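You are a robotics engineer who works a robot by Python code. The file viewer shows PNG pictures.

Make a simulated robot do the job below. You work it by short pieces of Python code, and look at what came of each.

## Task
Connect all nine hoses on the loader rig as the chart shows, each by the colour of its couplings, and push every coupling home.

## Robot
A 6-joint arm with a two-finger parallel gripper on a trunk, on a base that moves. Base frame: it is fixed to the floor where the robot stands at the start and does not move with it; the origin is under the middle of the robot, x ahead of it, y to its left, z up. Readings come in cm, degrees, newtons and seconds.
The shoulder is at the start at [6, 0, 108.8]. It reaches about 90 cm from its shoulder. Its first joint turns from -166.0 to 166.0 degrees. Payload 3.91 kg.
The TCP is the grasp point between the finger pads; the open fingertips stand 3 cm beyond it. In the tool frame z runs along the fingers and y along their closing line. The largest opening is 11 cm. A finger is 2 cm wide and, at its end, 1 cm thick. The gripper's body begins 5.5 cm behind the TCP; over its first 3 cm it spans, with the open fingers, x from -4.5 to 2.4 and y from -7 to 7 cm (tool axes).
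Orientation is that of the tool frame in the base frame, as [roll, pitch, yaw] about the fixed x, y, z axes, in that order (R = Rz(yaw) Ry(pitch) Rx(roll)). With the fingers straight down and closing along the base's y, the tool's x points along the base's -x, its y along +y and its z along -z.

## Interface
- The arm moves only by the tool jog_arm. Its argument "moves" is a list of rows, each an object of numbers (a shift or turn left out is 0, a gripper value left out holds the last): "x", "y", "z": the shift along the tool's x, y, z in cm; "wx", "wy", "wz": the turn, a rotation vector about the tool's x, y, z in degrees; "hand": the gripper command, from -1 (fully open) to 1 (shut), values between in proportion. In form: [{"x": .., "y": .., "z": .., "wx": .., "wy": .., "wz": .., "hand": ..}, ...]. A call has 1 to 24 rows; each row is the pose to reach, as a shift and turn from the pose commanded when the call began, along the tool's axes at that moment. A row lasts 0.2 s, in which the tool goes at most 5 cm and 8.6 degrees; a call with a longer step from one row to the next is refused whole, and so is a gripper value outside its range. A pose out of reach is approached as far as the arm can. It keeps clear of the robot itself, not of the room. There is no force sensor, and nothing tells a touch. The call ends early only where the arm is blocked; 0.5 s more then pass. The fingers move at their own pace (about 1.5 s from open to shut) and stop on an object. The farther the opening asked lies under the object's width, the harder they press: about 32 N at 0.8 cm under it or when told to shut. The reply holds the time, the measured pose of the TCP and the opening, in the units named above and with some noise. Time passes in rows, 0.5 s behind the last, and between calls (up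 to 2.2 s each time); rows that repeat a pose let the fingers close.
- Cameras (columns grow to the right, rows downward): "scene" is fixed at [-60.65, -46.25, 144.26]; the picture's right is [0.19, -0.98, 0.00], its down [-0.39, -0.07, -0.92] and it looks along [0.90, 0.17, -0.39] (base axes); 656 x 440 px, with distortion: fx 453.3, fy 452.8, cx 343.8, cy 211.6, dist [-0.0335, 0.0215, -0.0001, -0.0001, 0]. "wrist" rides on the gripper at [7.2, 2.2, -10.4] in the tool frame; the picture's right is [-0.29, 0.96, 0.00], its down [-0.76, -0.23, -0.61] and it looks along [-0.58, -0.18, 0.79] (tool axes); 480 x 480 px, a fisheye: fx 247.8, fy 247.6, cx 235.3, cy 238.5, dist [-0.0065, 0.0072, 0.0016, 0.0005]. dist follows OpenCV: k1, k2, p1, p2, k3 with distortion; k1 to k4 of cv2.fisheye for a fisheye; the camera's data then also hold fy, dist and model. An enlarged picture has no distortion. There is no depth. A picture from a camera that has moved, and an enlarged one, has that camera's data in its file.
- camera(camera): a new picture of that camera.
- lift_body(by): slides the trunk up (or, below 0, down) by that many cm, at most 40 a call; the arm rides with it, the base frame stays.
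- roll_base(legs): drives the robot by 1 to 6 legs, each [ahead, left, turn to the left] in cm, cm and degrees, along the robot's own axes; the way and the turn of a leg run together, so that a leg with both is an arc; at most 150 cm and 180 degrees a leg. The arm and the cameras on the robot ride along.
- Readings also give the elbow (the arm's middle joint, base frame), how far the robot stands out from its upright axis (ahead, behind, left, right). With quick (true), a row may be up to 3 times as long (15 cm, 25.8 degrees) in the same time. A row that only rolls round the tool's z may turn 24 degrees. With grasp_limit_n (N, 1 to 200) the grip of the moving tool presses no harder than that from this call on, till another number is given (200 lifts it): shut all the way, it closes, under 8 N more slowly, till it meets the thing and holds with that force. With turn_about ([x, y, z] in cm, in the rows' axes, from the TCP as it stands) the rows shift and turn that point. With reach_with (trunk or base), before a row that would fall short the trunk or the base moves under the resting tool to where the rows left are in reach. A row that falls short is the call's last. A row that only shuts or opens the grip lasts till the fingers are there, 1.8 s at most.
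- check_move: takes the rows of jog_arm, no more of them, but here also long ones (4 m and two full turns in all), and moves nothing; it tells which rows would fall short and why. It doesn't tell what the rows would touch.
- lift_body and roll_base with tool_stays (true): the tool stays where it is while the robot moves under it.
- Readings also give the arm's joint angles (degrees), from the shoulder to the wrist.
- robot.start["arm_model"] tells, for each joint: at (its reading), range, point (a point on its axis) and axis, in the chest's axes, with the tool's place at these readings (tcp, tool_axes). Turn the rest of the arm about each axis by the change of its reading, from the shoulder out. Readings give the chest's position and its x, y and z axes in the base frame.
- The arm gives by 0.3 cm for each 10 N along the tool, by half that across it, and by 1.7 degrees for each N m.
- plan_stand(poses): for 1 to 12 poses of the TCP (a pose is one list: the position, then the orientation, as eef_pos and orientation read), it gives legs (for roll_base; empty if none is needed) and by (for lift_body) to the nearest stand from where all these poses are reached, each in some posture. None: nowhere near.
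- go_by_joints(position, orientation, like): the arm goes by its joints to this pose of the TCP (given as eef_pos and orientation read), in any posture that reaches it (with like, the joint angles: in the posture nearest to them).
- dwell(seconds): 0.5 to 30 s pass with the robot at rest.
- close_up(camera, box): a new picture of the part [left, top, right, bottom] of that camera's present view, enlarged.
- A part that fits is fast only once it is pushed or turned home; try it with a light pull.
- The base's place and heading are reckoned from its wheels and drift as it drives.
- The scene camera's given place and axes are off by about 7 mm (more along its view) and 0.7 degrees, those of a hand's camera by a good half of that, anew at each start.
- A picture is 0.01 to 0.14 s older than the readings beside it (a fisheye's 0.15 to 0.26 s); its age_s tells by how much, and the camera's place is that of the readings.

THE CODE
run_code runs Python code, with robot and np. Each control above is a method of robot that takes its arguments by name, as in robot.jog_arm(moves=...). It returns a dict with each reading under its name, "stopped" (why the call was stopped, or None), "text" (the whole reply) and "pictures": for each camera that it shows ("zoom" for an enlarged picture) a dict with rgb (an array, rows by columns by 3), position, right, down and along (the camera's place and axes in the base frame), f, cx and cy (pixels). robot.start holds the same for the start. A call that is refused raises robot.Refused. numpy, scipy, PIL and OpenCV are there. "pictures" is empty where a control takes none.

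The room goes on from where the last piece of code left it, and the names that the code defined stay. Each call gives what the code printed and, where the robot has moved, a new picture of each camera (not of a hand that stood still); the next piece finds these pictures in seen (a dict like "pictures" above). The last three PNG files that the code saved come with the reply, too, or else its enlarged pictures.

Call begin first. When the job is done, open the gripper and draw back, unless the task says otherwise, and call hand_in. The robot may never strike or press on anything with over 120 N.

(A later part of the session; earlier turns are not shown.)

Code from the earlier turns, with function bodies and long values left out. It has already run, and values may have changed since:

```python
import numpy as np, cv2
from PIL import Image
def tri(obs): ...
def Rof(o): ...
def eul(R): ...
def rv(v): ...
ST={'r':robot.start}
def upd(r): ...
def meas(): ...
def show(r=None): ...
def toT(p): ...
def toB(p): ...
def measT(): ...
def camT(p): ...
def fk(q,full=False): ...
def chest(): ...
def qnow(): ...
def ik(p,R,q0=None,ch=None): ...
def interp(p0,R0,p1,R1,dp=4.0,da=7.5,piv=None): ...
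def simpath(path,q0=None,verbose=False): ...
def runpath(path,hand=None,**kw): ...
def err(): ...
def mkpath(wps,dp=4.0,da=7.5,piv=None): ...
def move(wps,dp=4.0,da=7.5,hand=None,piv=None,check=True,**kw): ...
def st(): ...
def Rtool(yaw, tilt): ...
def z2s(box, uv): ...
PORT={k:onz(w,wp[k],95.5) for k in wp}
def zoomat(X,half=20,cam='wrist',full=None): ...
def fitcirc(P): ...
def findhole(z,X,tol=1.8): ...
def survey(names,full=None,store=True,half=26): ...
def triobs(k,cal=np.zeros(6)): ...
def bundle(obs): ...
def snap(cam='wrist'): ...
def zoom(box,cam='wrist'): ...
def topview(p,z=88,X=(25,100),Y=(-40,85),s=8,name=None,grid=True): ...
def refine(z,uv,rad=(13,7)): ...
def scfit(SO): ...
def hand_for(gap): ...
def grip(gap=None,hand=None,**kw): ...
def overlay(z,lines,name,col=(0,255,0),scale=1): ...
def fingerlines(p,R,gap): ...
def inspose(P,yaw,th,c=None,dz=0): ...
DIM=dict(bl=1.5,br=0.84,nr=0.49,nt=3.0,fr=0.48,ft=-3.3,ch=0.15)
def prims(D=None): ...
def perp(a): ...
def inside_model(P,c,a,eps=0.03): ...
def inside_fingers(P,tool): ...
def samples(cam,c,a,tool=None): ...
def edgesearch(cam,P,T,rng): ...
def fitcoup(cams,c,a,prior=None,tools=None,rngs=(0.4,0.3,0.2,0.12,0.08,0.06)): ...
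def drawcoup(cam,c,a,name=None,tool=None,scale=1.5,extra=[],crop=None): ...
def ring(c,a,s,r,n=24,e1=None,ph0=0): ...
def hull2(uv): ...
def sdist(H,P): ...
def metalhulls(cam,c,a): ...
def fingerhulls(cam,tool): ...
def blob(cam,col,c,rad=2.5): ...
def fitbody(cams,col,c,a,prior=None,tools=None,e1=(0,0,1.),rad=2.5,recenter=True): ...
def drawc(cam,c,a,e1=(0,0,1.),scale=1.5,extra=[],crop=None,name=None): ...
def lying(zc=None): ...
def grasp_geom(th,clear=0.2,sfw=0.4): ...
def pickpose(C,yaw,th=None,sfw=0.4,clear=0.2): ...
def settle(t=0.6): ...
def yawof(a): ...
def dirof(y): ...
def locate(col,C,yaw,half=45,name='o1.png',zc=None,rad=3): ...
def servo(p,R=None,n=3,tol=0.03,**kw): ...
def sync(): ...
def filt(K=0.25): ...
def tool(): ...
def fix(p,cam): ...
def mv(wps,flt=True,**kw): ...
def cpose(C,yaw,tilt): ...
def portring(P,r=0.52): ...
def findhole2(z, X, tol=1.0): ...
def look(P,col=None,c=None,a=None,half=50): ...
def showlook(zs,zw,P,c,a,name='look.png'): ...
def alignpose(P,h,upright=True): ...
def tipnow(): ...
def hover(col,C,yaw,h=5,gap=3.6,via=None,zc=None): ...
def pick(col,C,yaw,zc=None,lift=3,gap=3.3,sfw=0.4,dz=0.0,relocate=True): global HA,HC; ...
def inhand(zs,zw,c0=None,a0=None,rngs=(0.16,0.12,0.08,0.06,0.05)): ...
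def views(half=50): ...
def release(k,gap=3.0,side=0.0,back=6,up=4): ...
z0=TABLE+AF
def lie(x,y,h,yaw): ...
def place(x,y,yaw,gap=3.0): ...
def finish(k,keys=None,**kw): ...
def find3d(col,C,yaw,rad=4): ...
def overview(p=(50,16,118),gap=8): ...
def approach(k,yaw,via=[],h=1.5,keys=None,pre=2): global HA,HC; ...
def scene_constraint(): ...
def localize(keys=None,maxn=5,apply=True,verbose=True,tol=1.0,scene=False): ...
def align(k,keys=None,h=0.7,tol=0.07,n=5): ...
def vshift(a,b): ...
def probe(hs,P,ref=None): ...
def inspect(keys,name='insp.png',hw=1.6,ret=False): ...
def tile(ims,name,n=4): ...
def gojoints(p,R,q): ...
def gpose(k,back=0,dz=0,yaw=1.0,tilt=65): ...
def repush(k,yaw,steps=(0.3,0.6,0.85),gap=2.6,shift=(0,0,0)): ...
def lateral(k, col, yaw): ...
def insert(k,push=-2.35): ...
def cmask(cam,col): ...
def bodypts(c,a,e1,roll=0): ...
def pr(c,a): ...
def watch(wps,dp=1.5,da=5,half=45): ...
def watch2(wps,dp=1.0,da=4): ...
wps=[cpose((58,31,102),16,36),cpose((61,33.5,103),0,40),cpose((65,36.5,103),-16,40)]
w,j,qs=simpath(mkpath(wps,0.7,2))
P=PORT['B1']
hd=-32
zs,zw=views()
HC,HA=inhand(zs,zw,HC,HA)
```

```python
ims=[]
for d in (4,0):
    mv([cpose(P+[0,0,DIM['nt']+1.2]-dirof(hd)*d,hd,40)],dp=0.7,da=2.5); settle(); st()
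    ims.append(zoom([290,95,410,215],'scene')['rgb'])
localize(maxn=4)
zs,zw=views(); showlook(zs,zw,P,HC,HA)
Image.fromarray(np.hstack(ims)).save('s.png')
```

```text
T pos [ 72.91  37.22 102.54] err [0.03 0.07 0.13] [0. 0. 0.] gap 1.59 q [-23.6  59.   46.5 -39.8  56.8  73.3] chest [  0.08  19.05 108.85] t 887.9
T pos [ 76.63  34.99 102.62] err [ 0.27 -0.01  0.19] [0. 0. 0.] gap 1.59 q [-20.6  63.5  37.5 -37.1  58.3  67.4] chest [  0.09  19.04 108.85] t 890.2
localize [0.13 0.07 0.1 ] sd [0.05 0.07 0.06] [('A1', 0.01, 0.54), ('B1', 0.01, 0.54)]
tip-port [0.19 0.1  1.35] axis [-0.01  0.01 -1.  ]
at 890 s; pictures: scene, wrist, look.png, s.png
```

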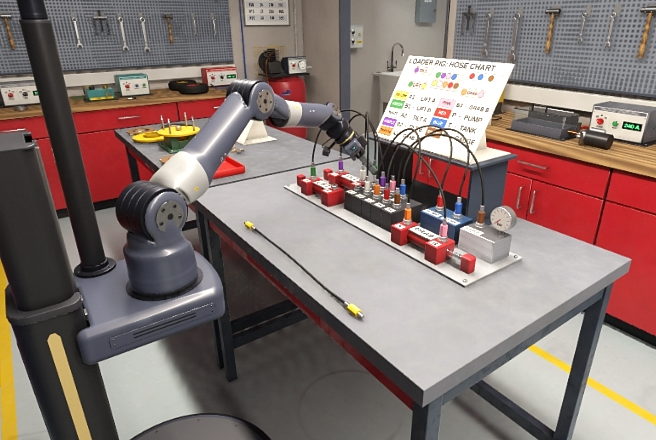

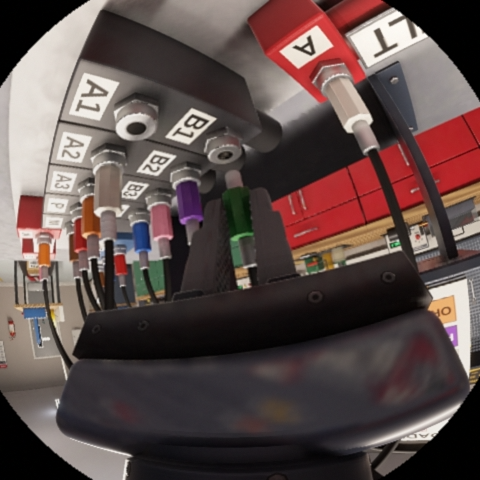

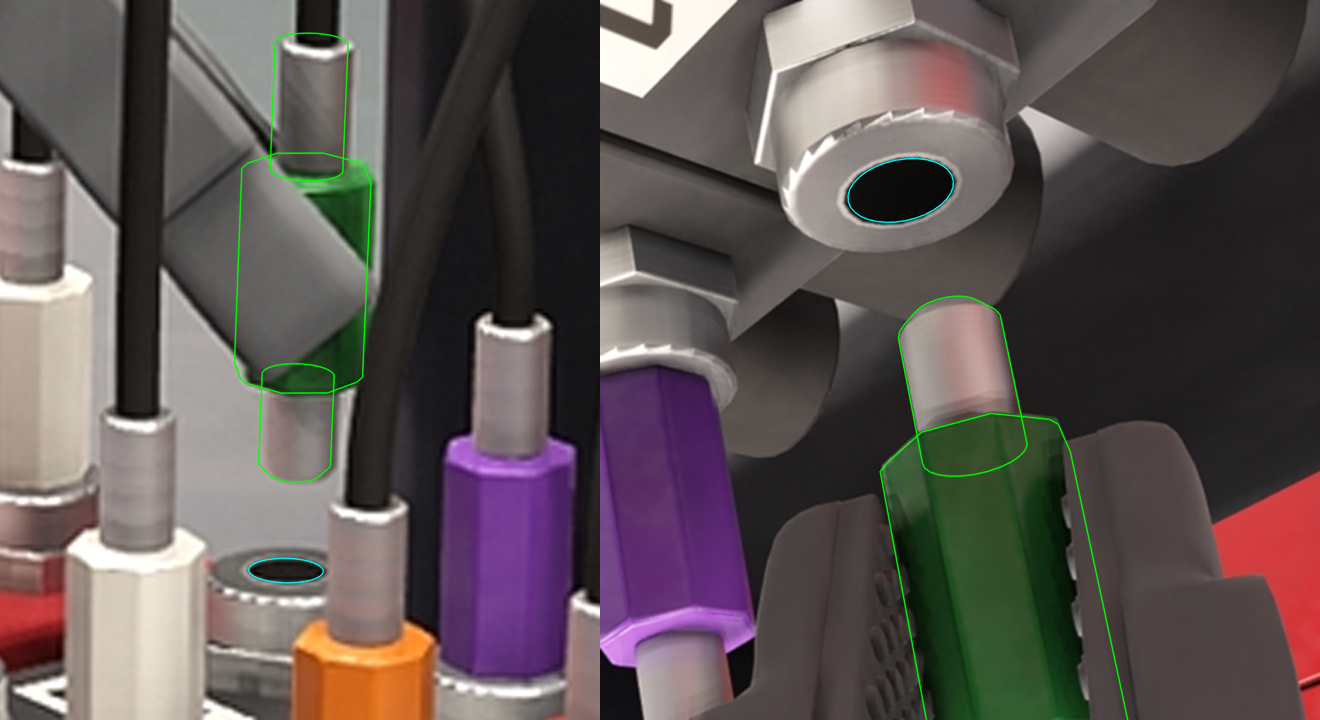

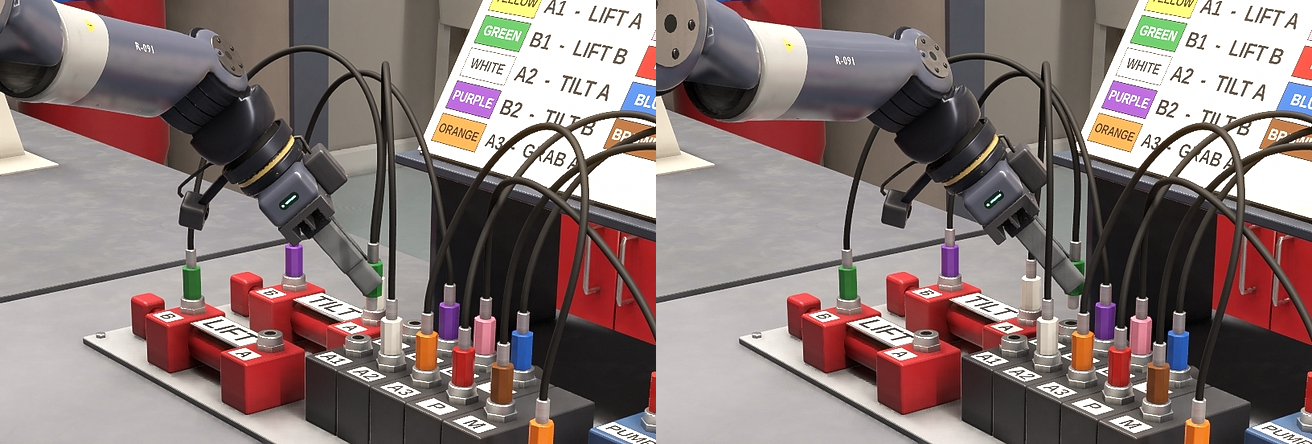

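```python
finish('B1',gap=2.5,back=8,up=2.5,side=-1.0)
```

```text
scene [0.07 0.05] 33 36
localize [ 0.   -0.08  0.07] sd [0.02 0.03 0.03] [('A1', 0.02, 0.54), ('B1', 0.03, 0.54)]
align [ 0.02 -0.08  0.77]
  scene [-0.   -0.04] 34 36
localize [-0.02 -0.   -0.05] sd [0.02 0.03 0.03] [('A1', 0.02, 0.55), ('B1', 0.03, 0.55)]
align [-0.02 -0.    0.65]
tip-port [-0.02 -0.    0.65] axis [ 0.  0. -1.]
 h -0.55 lag [ 0.12 -0.02  0.14] rot [-0.11 -0.44 -0.03] depth -0.41 gap 1.59
 h -2.35 lag [-0.06 -0.09  0.92] rot [-0.3  -1.02 -0.1 ] depth -1.43 gap 1.59
 h -1.25 lag [ 0.03 -0.13 -0.14] rot [ 0.01 -0.39  0.04] depth -1.39 gap 1.59
 h -2.4 lag [-0.08 -0.08  0.96] rot [-0.17 -1.1   0.04] depth -1.44 gap 1.59
 h -1.6 lag [ 0.01 -0.1   0.2 ] rot [-0.03 -0.6   0.1 ] depth -1.4 gap 1.59
latched True
T pos [ 66.1   40.19 103.43] err [ 0.02 -0.05 -0.07] [0. 0. 0.] gap 2.48 q [-29.5  50.4  61.4 -44.6  55.5  84.1] chest [  0.07  19.06 108.86] t 904.3
at 904 s; pictures: scene, wrist, look.png, ins.png
```

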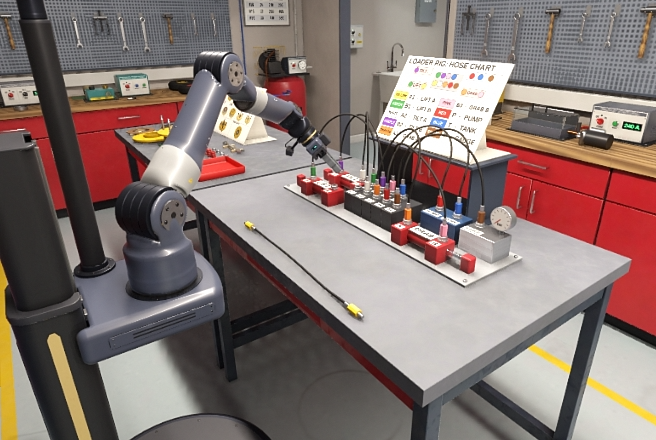

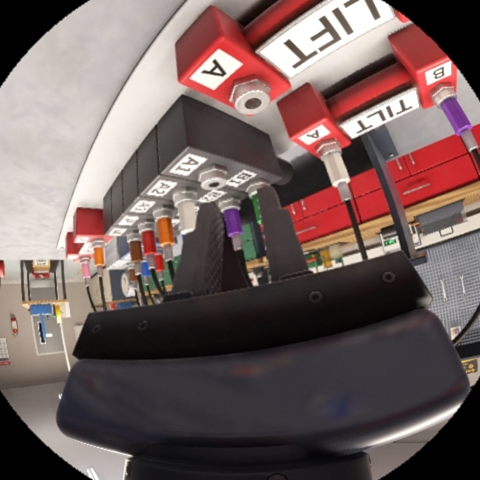

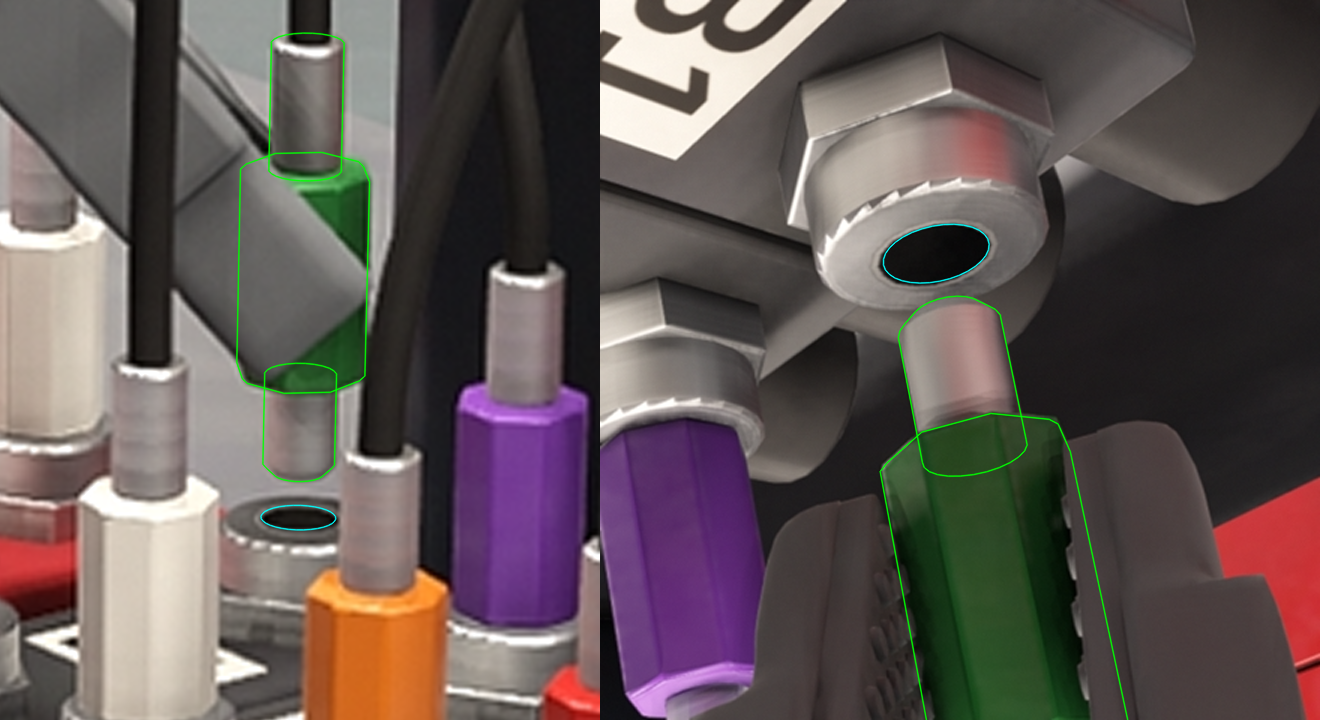

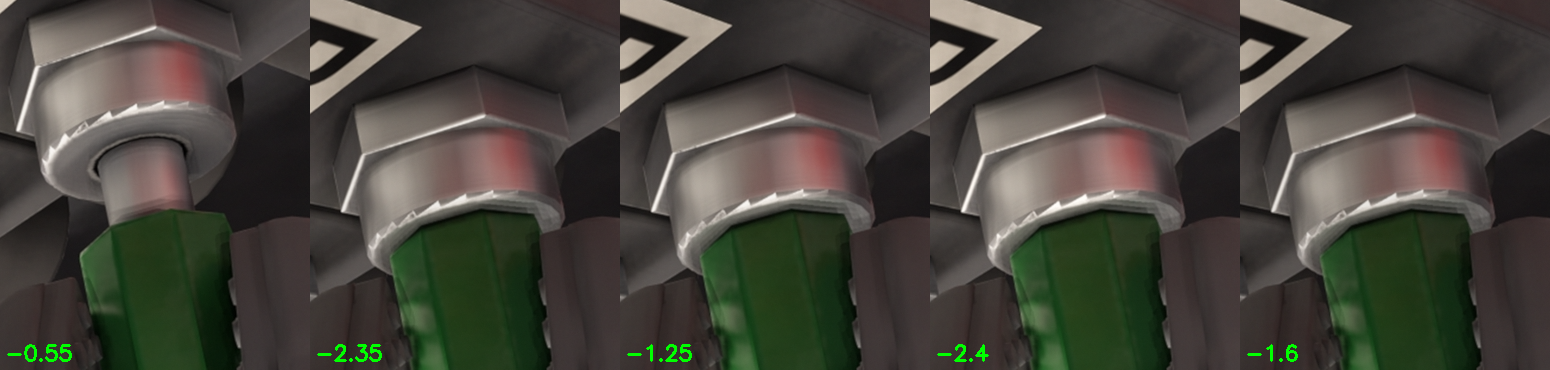

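```python
wps=[((58,40,105),Rtool(-22,42)),((57,40,100),Rtool(-20,50)),((57,40,96.7),Rtool(-18,54))]
w,j,qs=simpath(mkpath(wps)); print(w,j,qs.min(0),qs.max(0),qs[-1])
mv(wps[:1],dp=2); grip(hand=-1); mv(wps[1:],dp=1.5,da=4); settle(); st()
print(snap()['position'])
ims=inspect(['B1','A2','TILTA','LIFTB','TILTB','B2'],ret=True); tile(ims,'insp.png')
```

```text
9.841757062319122e-11 14.212052784275883 [-36.07  37.04  69.19 -87.74  41.3   85.5 ] [-30.78  46.16  93.22 -46.56  51.94 126.57] [-36.07  46.16  93.22 -87.74  41.3  126.57]
T pos [56.99 40.08 96.64] err [-0.01  0.07 -0.04] [0. 0. 0.] gap 11.0 q [-35.9  46.2  93.1 -87.7  41.  126.5] chest [  0.06  19.06 108.86] t 909.4
[45.62 45.9  96.57]
at 909 s; pictures: scene, wrist, insp.png
```

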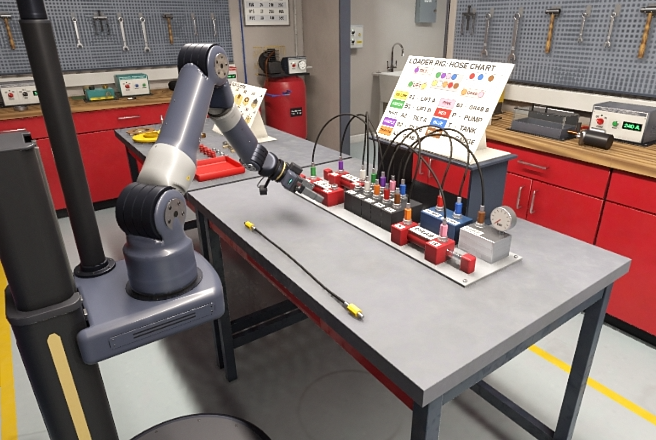

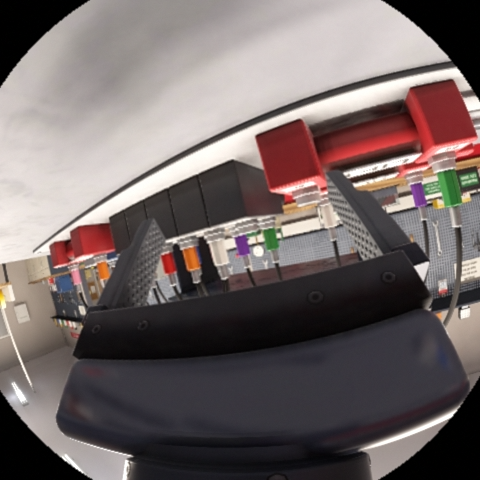

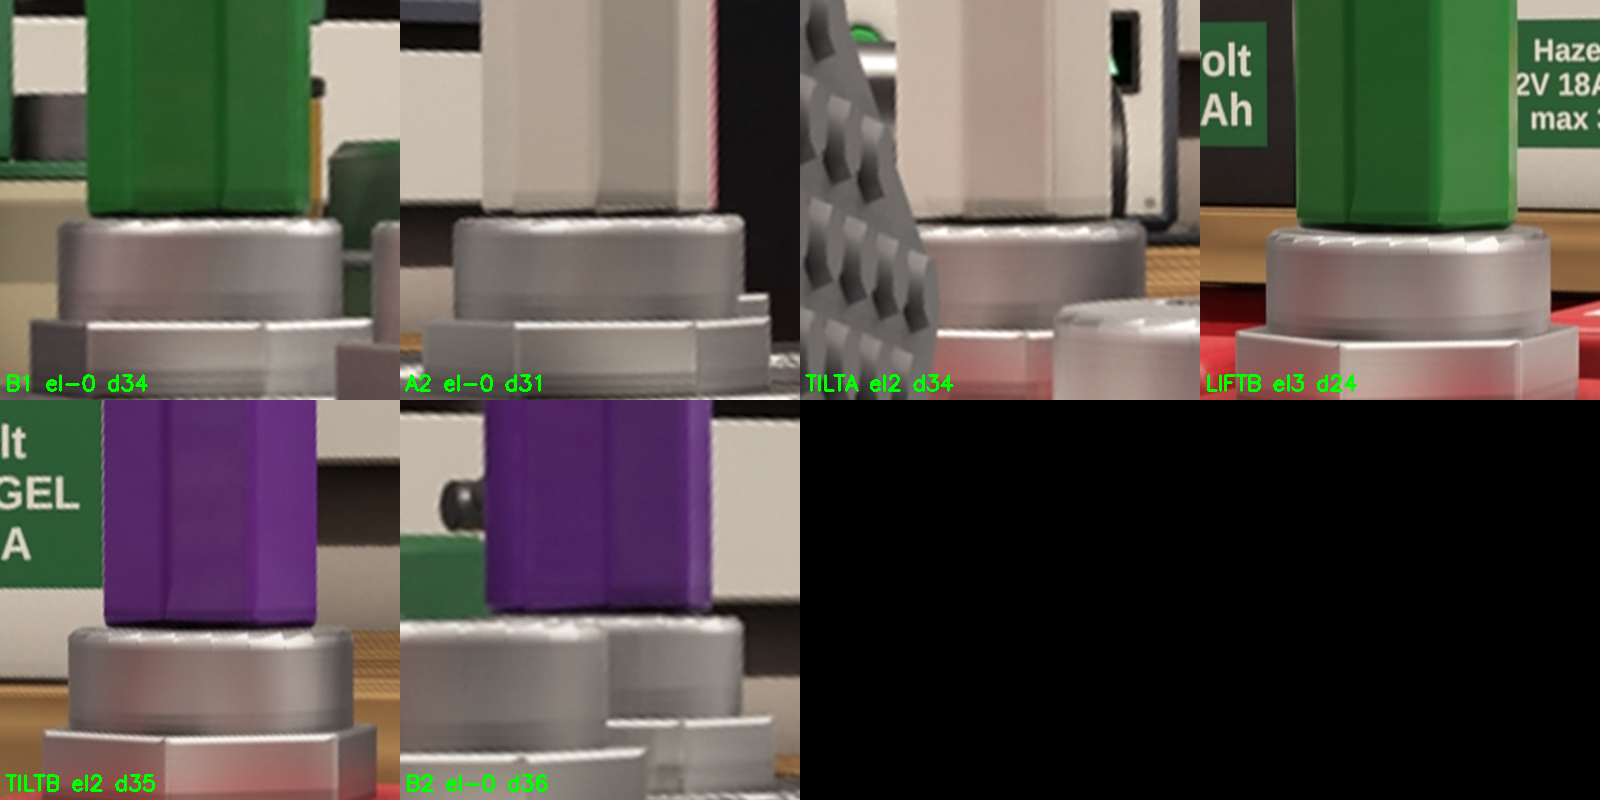

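```python
wps=[((55,39,104),Rtool(-20,44)),((48,36,112),Rtool(-20,10))]
w,j,qs=simpath(mkpath(wps)); print(w,j,qs.min(0),qs.max(0),qs[-1])
mv(wps,dp=2.0,da=5,hand=hand_for(5)); st()
p,R=pickpose((36.5,42.2,z0),94)
w,j,qs=simpath(mkpath([((38,40,110),Rtool(-60,-20)),(p+[0,0,11],R),(p,R)])); print(w,j,qs.min(0),qs.max(0),qs[-1])
```

```text
3.0440846879123936e-10 15.517042796702583 [-35.3   22.11  82.69 -73.17  40.03  47.64] [-24.71  39.59  93.12  -7.63  68.24 111.43] [-24.71  22.11  82.69  -7.63  68.24  47.64]
T pos [ 47.92  36.05 112.08] err [-0.06  0.04  0.06] [0. 0. 0.] gap 4.97 q [-24.4  22.1  82.6  -7.4  68.   47.2] chest [  0.05  19.03 108.86] t 912.6
4.4775229508656495e-12 8.894008150091025 [-24.55  17.87  83.34  -3.69  50.75  25.44] [ -9.49  45.26 115.8   79.63  73.24  75.72] [ -9.49  45.26 115.15  79.63  50.75  25.44]
at 913 s; pictures: scene, wrist
```

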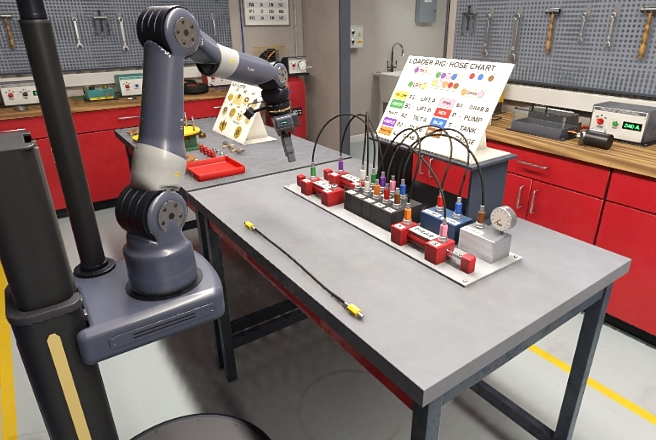

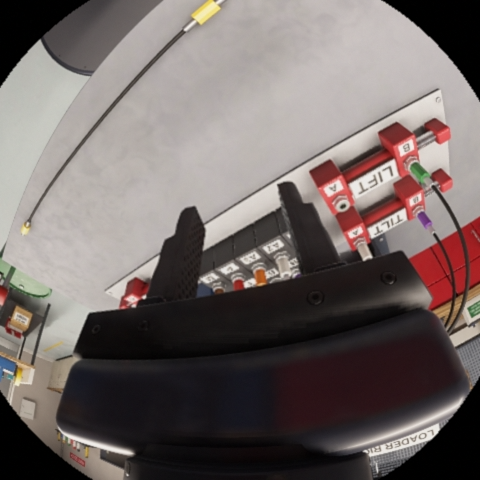

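```python
C,yaw=hover('yellow',(36.5,42.2,z0),94,via=[((38,40,110),Rtool(-60,-20))],gap=3.3)
```

```text
sim 0.0 8.9 [ -9.49  45.26 115.15  79.63  50.75  25.44] [-24.55  17.87  83.34  -3.69  50.75  25.44] [ -7.71  45.26 116.01  79.63  73.24  75.72]
T pos [36.66 39.26 95.83] err [-0.04 -0.01  0.04] [0. 0. 0.] gap 3.26 q [ -7.5  35.7 115.9  71.2  53.4  36.3] chest [ -0.03  18.99 108.86] t 916.9
yellow at [36.67 41.76 88.77] yaw 94.3 [0.015]
at 917 s; pictures: scene, wrist, o1.png
```

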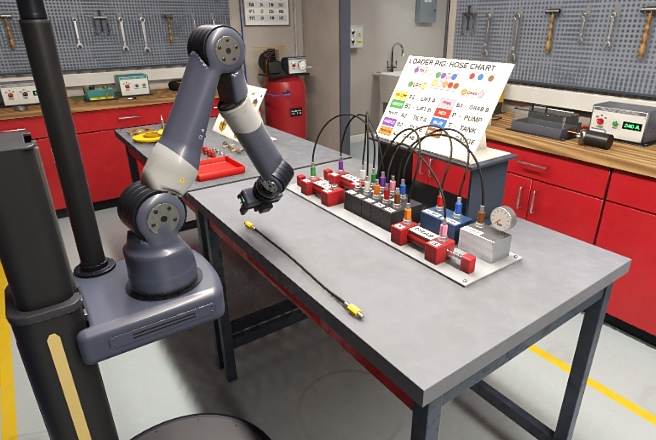

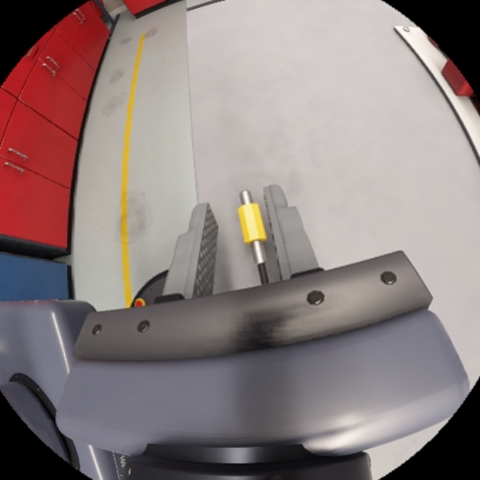

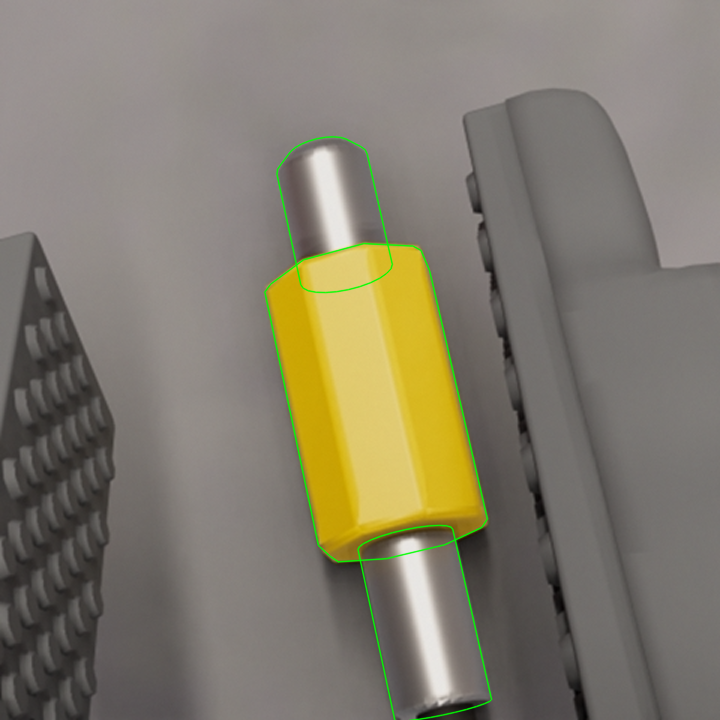

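```python
pick('yellow',C,yaw,gap=3.1)
assert 1.5<ST['r']['finger_gap']<1.66
wps=[lie(45,47,3,82),lie(51,54,3,78),lie(52,61,3,78)]
w,j,qs=simpath(mkpath(wps)); print(w,j,qs.min(0),qs.max(0),qs[-1])
mv(wps,dp=2.0,da=5); settle(); st()
t=topview(snap('scene'),z=88.7,name='s.png')
```

```text
yellow at [36.59 41.75 88.77] yaw 94.2 [0.014]
T pos [36.58 39.81 90.76] err [-0.11 -0.   -0.  ] [0. 0. 0.] gap 3.13 q [ -8.6  45.2 114.8  78.1  51.2  26. ] chest [ -0.01  18.99 108.86] t 919.3
gap 1.57
T pos [36.61 39.73 93.87] err [-0.07 -0.07  0.08] [0. 0. 0.] gap 1.57 q [ -8.3  39.4 116.   74.9  52.3  31.3] chest [ -0.03  18.99 108.86] t 921.4
2.1331304978687947e-13 5.061756476546144 [-29.8   41.05  81.56  78.62  34.95  35.03] [-11.07  53.56 112.17  84.76  50.08  65.46] [-29.8   53.56  81.56  81.2   34.95  65.46]
T pos [51.62 59.06 93.72] err [ 0.02 -0.04 -0.04] [0. 0. 0.] gap 1.57 q [-29.5  53.5  81.6  80.8  35.3  65.8] chest [ -0.06  18.97 108.79] t 925.8
at 926 s; pictures: scene, wrist, pick.png, s.png
```

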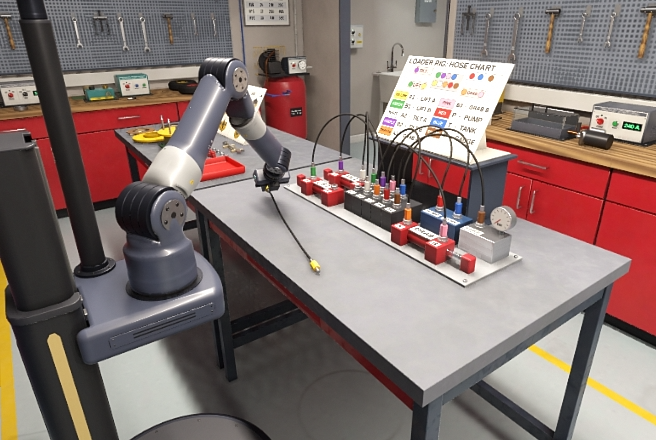

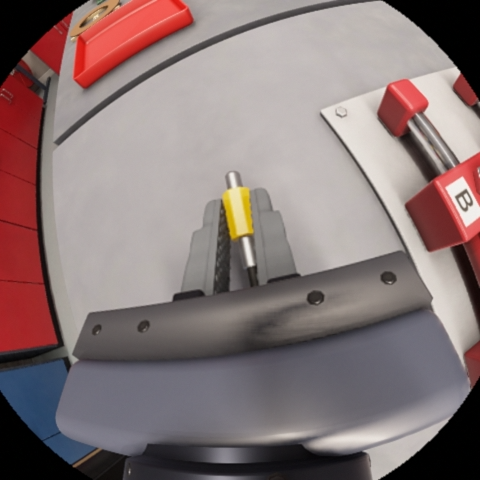

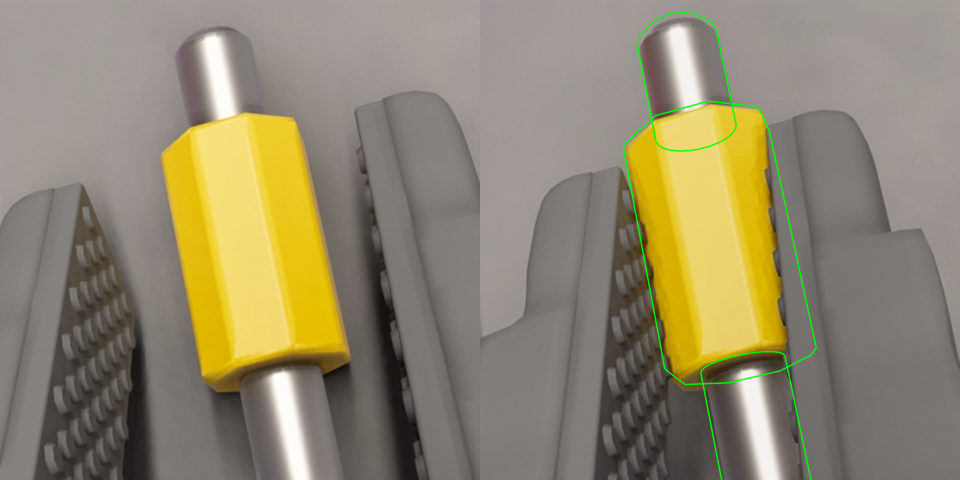

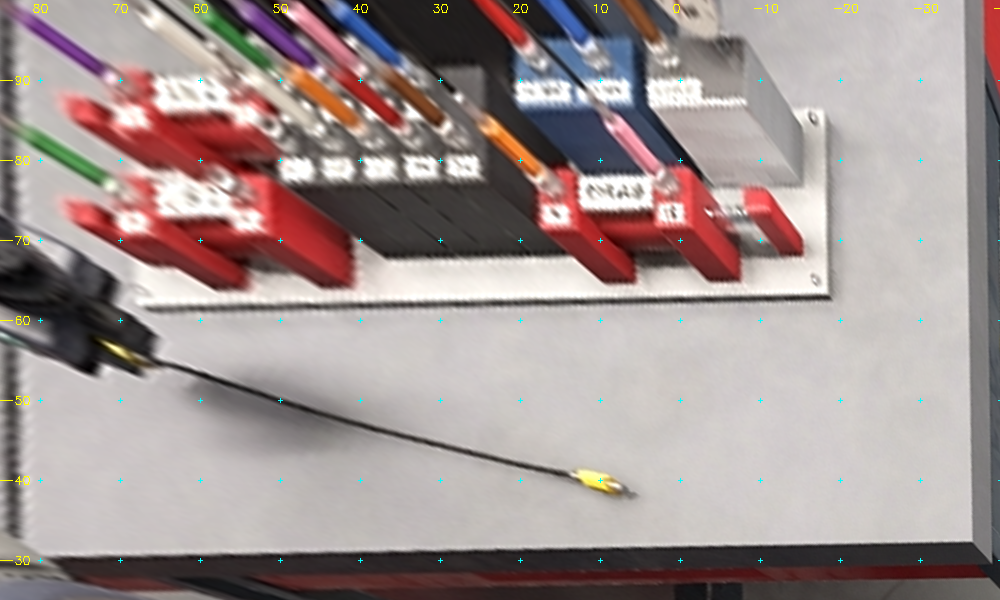

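```python
wps=[cpose((52,57,99),-98,-28),cpose((55,52,103),-55,8),cpose((61,45.5,104),2,40)]
w,j,qs=simpath(mkpath(wps)); print(w,j,qs.min(0),qs.max(0),qs[-1])
mv(wps,dp=1.5,da=4.5); st()
zs,zw=approach('LIFTA',5)
```

```text
3.2914371579585134e-13 21.457868890725607 [-37.16  36.37  47.8  -38.07  32.55  58.19] [-30.04  50.87  81.17  59.34  81.69 113.81] [-32.53  36.37  81.17 -38.07  32.55  58.19]
T pos [ 58.71  45.32 106.  ] err [-0.22 -0.02  0.05] [0. 0. 0.] gap 1.56 q [-32.4  35.9  82.2 -38.7  31.7  59. ] chest [ -0.08  18.95 108.79] t 933.5
sim 0.0 8.1 [-24.57  49.2   75.24 -37.36  21.36  51.06] [-28.88  38.37  74.05 -37.36  21.36  43.78] [-24.57  49.2   79.69 -30.29  29.27  51.86]
localize [-0.04 -0.05 -0.14] sd [0.09 0.03 0.05] [('LIFTA', 0.0, 0.55), ('A1', 0.01, 0.55)]
T pos [ 65.7   42.07 101.48] err [-0.02  0.13  0.09] [0. 0. 0.] gap 1.56 q [-24.6  45.3  74.8 -32.8  24.9  46. ] chest [ -0.06  18.95 108.79] t 936.0
inhand [ 0.04  0.04 -0.22] pitch 49.7 side 0.4 [(35, 52), (26, 34)]
tip-port [-0.22 -0.01  1.49] axis [ 0.  0. -1.]
at 936 s; pictures: scene, wrist, look.png
```

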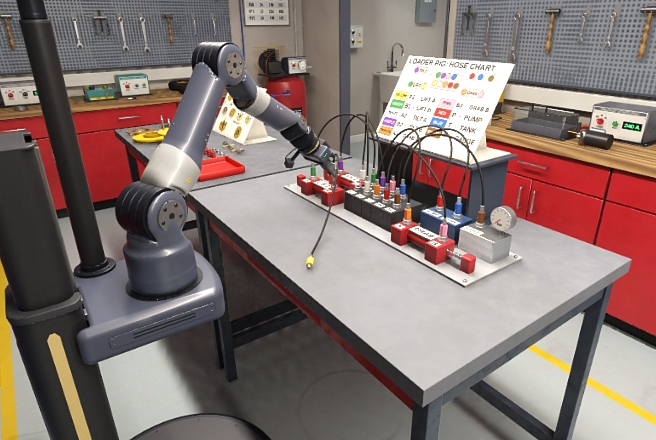

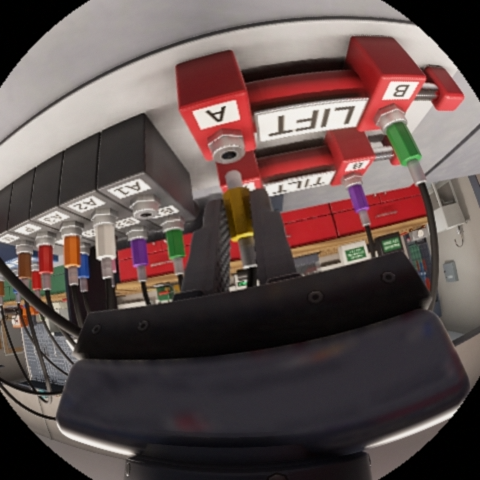

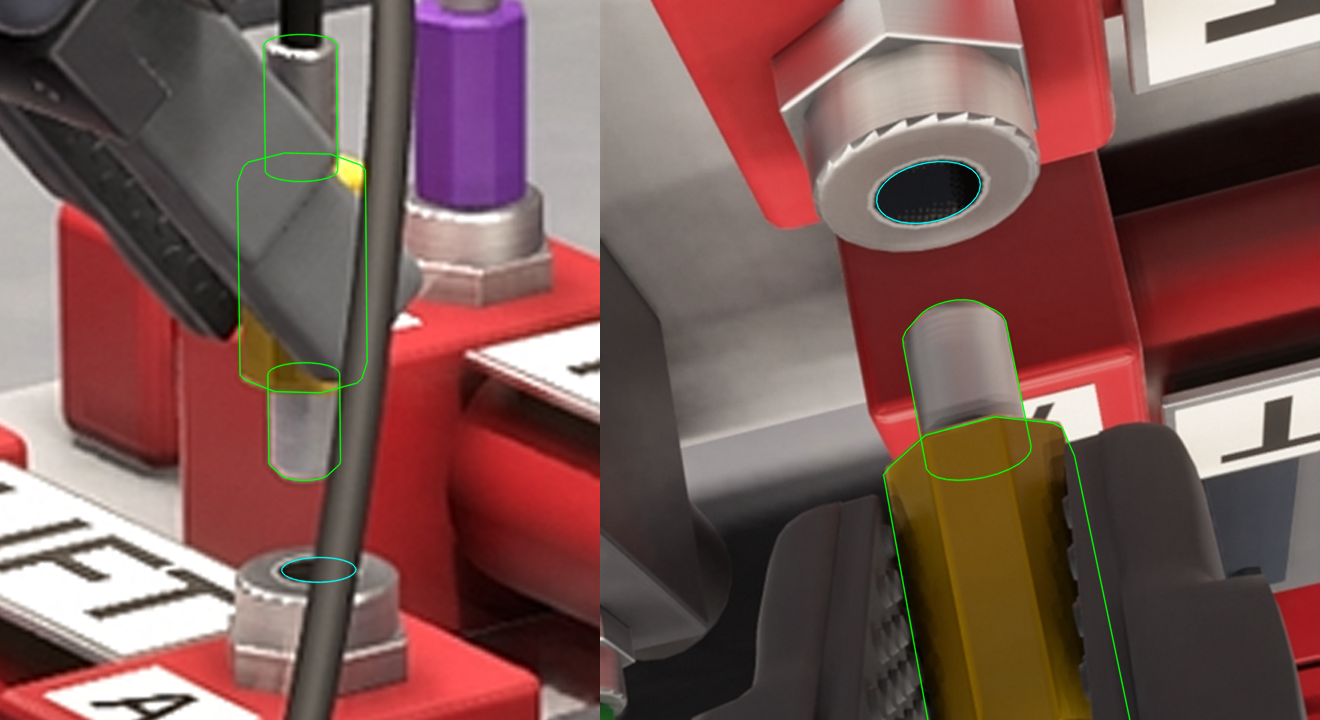

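```python
finish('LIFTA',gap=3.2,back=7,up=4,side=6)
```

```text
scene [-0.01  0.04] 25 26
localize [-0.05 -0.05  0.06] sd [0.03 0.02 0.03] [('LIFTA', 0.0, 0.54), ('A1', 0.0, 0.53)]
align [-0.08 -0.06  0.75]
  scene [0.04 0.04] 22 26
localize [0.04 0.   0.03] sd [0.03 0.02 0.03] [('LIFTA', 0.0, 0.54), ('A1', 0.0, 0.54)]
align [0.04 0.   0.73]
tip-port [0.04 0.   0.73] axis [-0.01 -0.   -1.  ]
 h -0.55 lag [0.1  0.17 0.1 ] rot [-0.31  0.52 -0.19] depth -0.45 gap 1.56
 h -2.35 lag [-0.25  0.01  0.96] rot [ 0.   -0.46 -0.19] depth -1.39 gap 1.56
 h -1.25 lag [-0.11  0.06 -0.08] rot [-0.31  0.52 -0.09] depth -1.33 gap 1.56
 h -2.4 lag [-0.25  0.01  1.  ] rot [-0.07 -0.47 -0.16] depth -1.4 gap 1.56
 h -1.6 lag [-0.14  0.04  0.25] rot [-0.12  0.03  0.04] depth -1.35 gap 1.56
latched True
T pos [ 55.23  47.09 104.12] err [ 0.02 -0.08  0.23] [0. 0. 0.] gap 3.18 q [-36.2  34.8  87.5 -43.8  29.7  65.3] chest [  0.06  19.22 108.79] t 950.5
at 950 s; pictures: scene, wrist, look.png, ins.png
```

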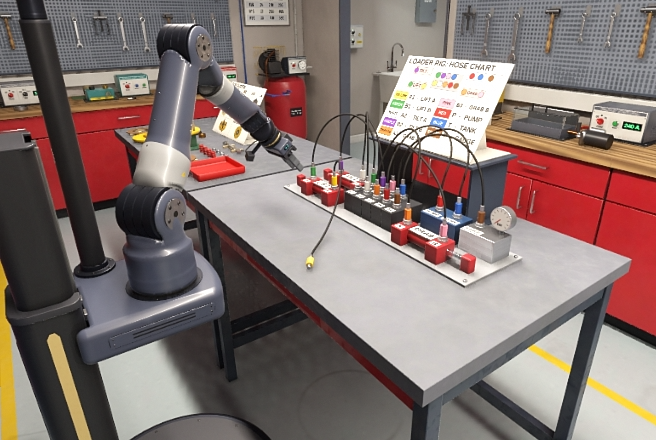

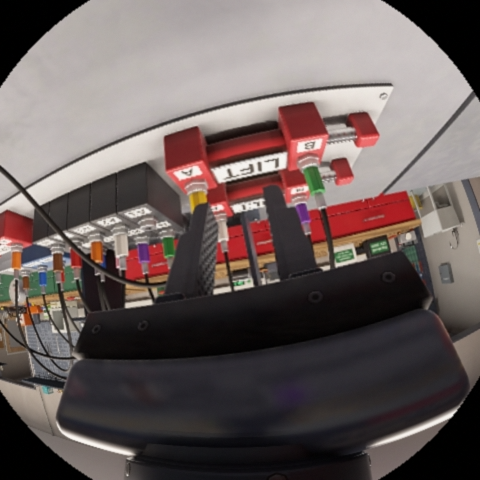

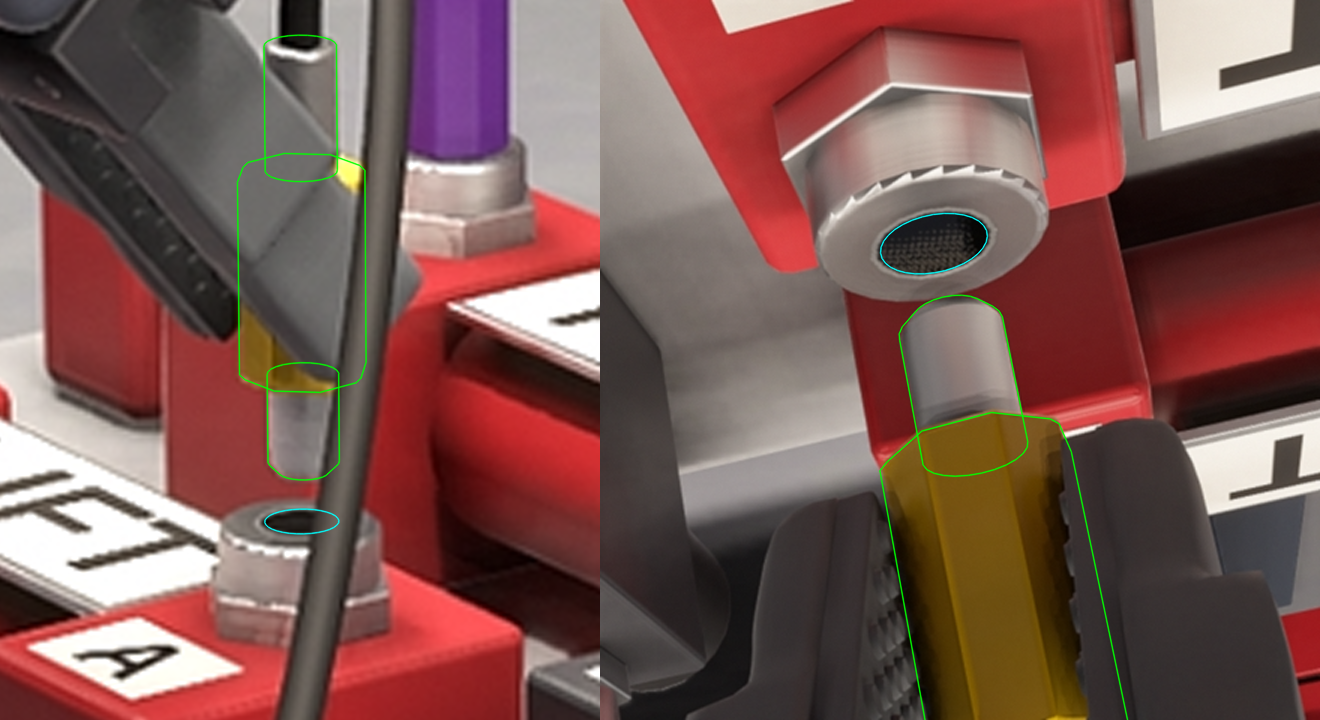

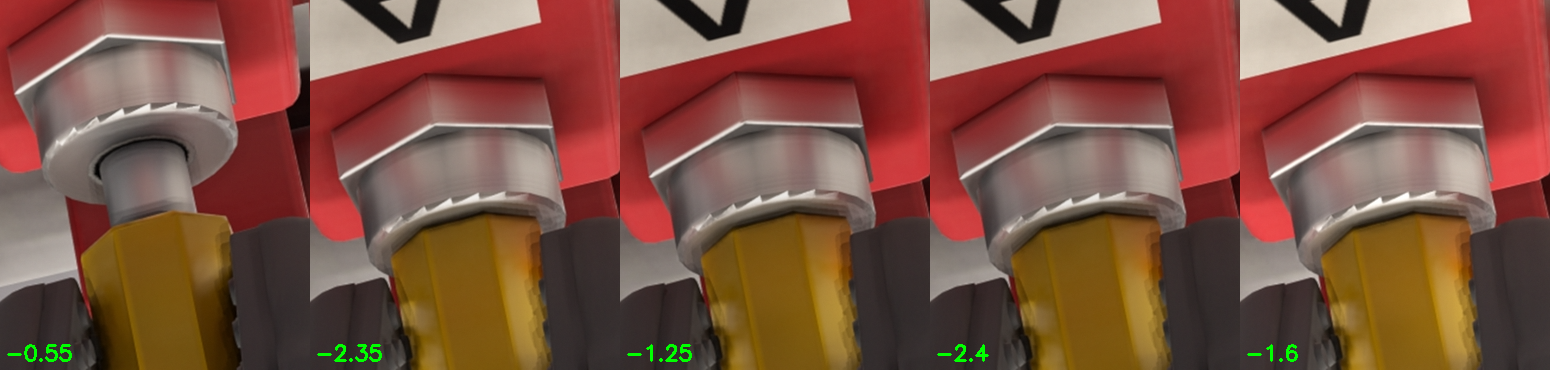

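```python
mv([((47,45,116),Rtool(5,15))],dp=3)
overview((44,18,116))
```

```text
T pos [ 44.12  18.2  115.76] err [ 0.09  0.15 -0.18] [0. 0. 0.] gap 8.05 q [ 1.9 13.7 86.   0.1 80.7 -1.5] chest [  0.03  19.15 108.79] t 955.7
at 956 s; pictures: scene, wrist, top.png
```

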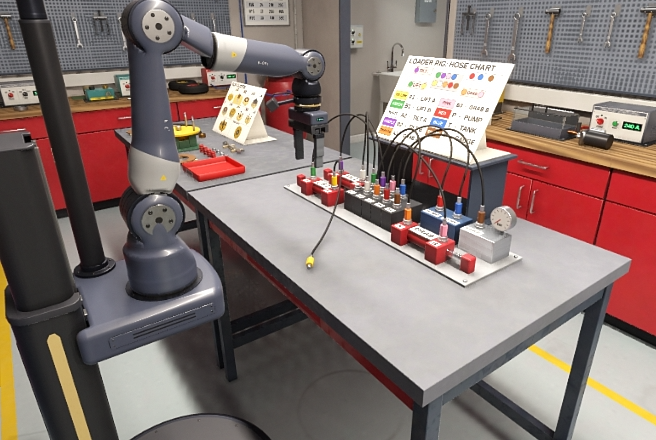

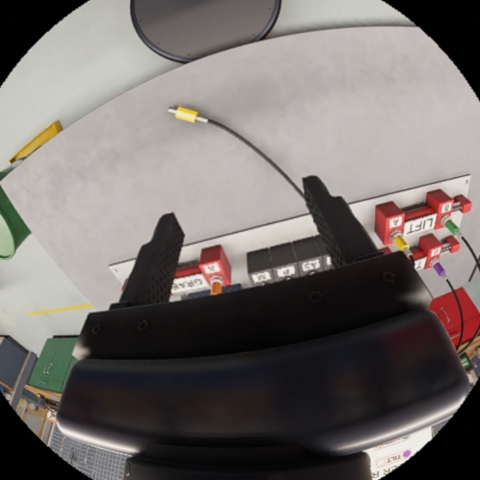

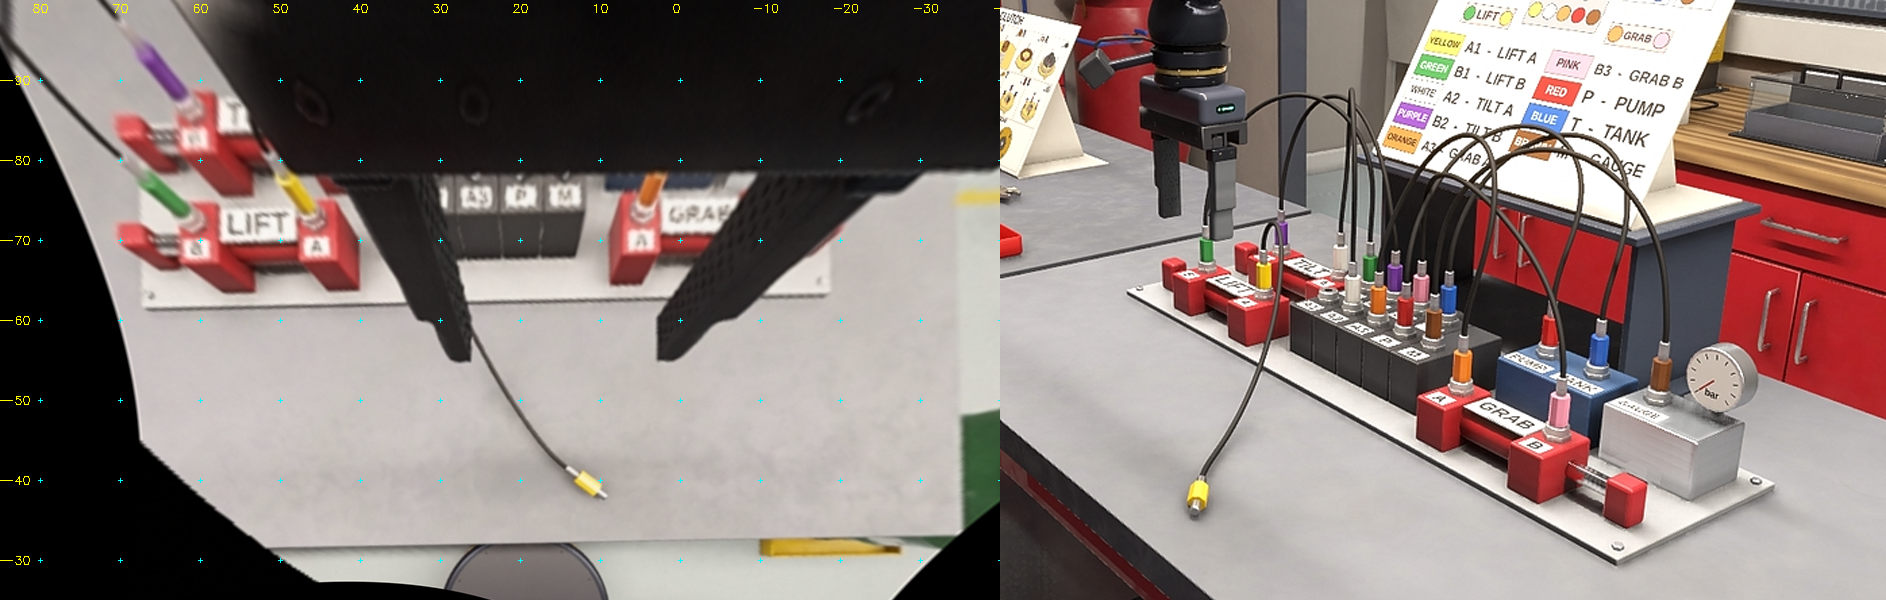

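```python
C,yaw=hover('yellow',(39.5,11.3,z0),-127,via=[((39,12,110),Rtool(40,-20))],gap=3.3)
pick('yellow',C,yaw,gap=3.1,lift=1.5)
hd0=yaw+180
wps=[cpose((40.3,12.3,91),hd0,-35),cpose((42,14.5,92.5),hd0,-10),cpose((46,18.5,95),42,15),cpose((52,24,99),25,32),cpose((58,29,102.5),10,40)]
w,j,qs=simpath(mkpath(wps,1.0,4)); print(w,j,qs.min(0),qs.max(0),qs[-1])
```

```text
sim 0.0 7.4 [ -7.55  53.22  91.08 -33.57  78.13 -24.87] [ -8.45  14.19  86.88 -33.57  78.13 -40.5 ] [ 4.43 53.22 93.72 -1.46 90.09 -8.94]
T pos [41.6  13.65 95.9 ] err [0.25 0.   0.1 ] [0. 0. 0.] gap 3.28 q [ -8.5  47.5  89.3 -32.3  84.8 -28.2] chest [  0.08  19.17 108.79] t 960.0
yellow at [39.37 11.85 88.76] yaw -127.1 [0.005]
yellow at [39.54 11.93 88.77] yaw -127.1 [0.008]
T pos [40.75 13.44 90.74] err [ 0.03 -0.02 -0.02] [0. 0. 0.] gap 3.06 q [ -8.2  53.3  90.7 -32.9  78.5 -24.5] chest [  0.09  19.17 108.79] t 962.5
gap 1.57
T pos [40.7  13.41 92.26] err [-0.02 -0.04  0.  ] [0. 0. 0.] gap 1.57 q [ -8.4  51.3  90.9 -32.6  80.1 -25.4] chest [  0.08  19.17 108.79] t 964.5
6.246082314794508e-11 10.222666445317778 [-10.41  23.34  92.45 -31.62  12.49 -63.94] [  8.48  49.03 108.85  36.98  77.07   3.5 ] [-10.41  25.25 102.22  -2.87  12.49   3.5 ]
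at 965 s; pictures: scene, wrist, o1.png, pick.png
```

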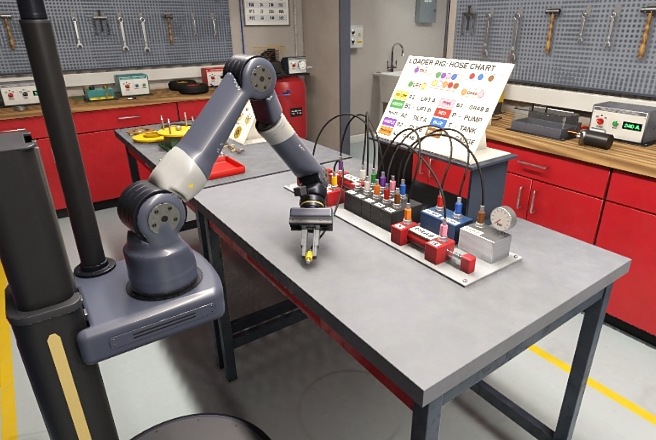

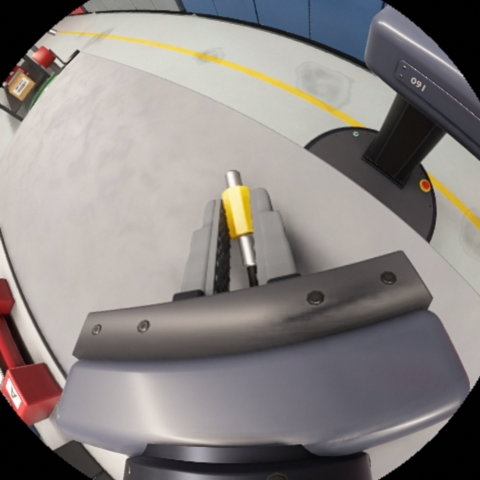

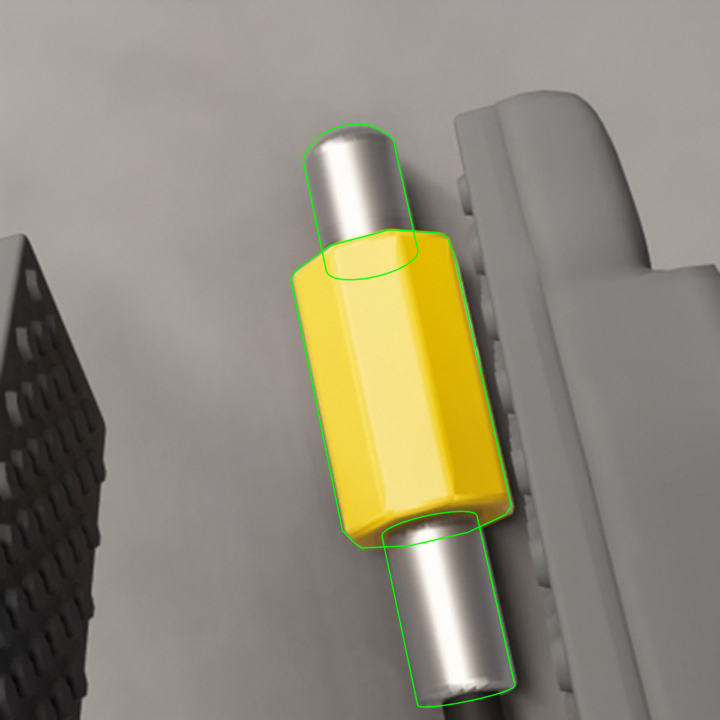

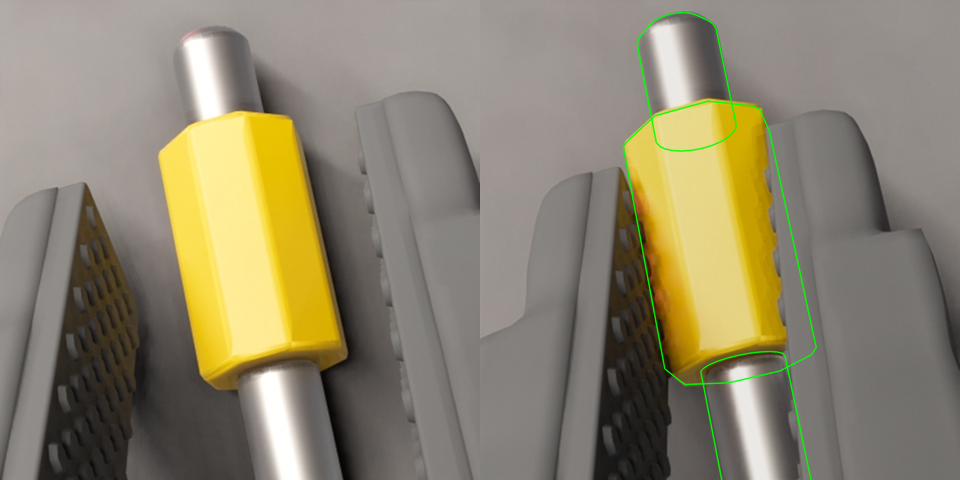

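```python
mv(wps[:1],dp=1,da=4)
watch2(wps[1:3])
```

```text
T pos [45.29 17.59 97.54] err [-0.02 -0.14 -0.05] [-0.07  0.07  0.  ] gap 1.57 q [  8.7  26.2 107.5  19.4  37.9 -64.7] chest [  0.04  19.14 108.79] t 970.5
at 970 s; pictures: scene, wrist, s.png
```

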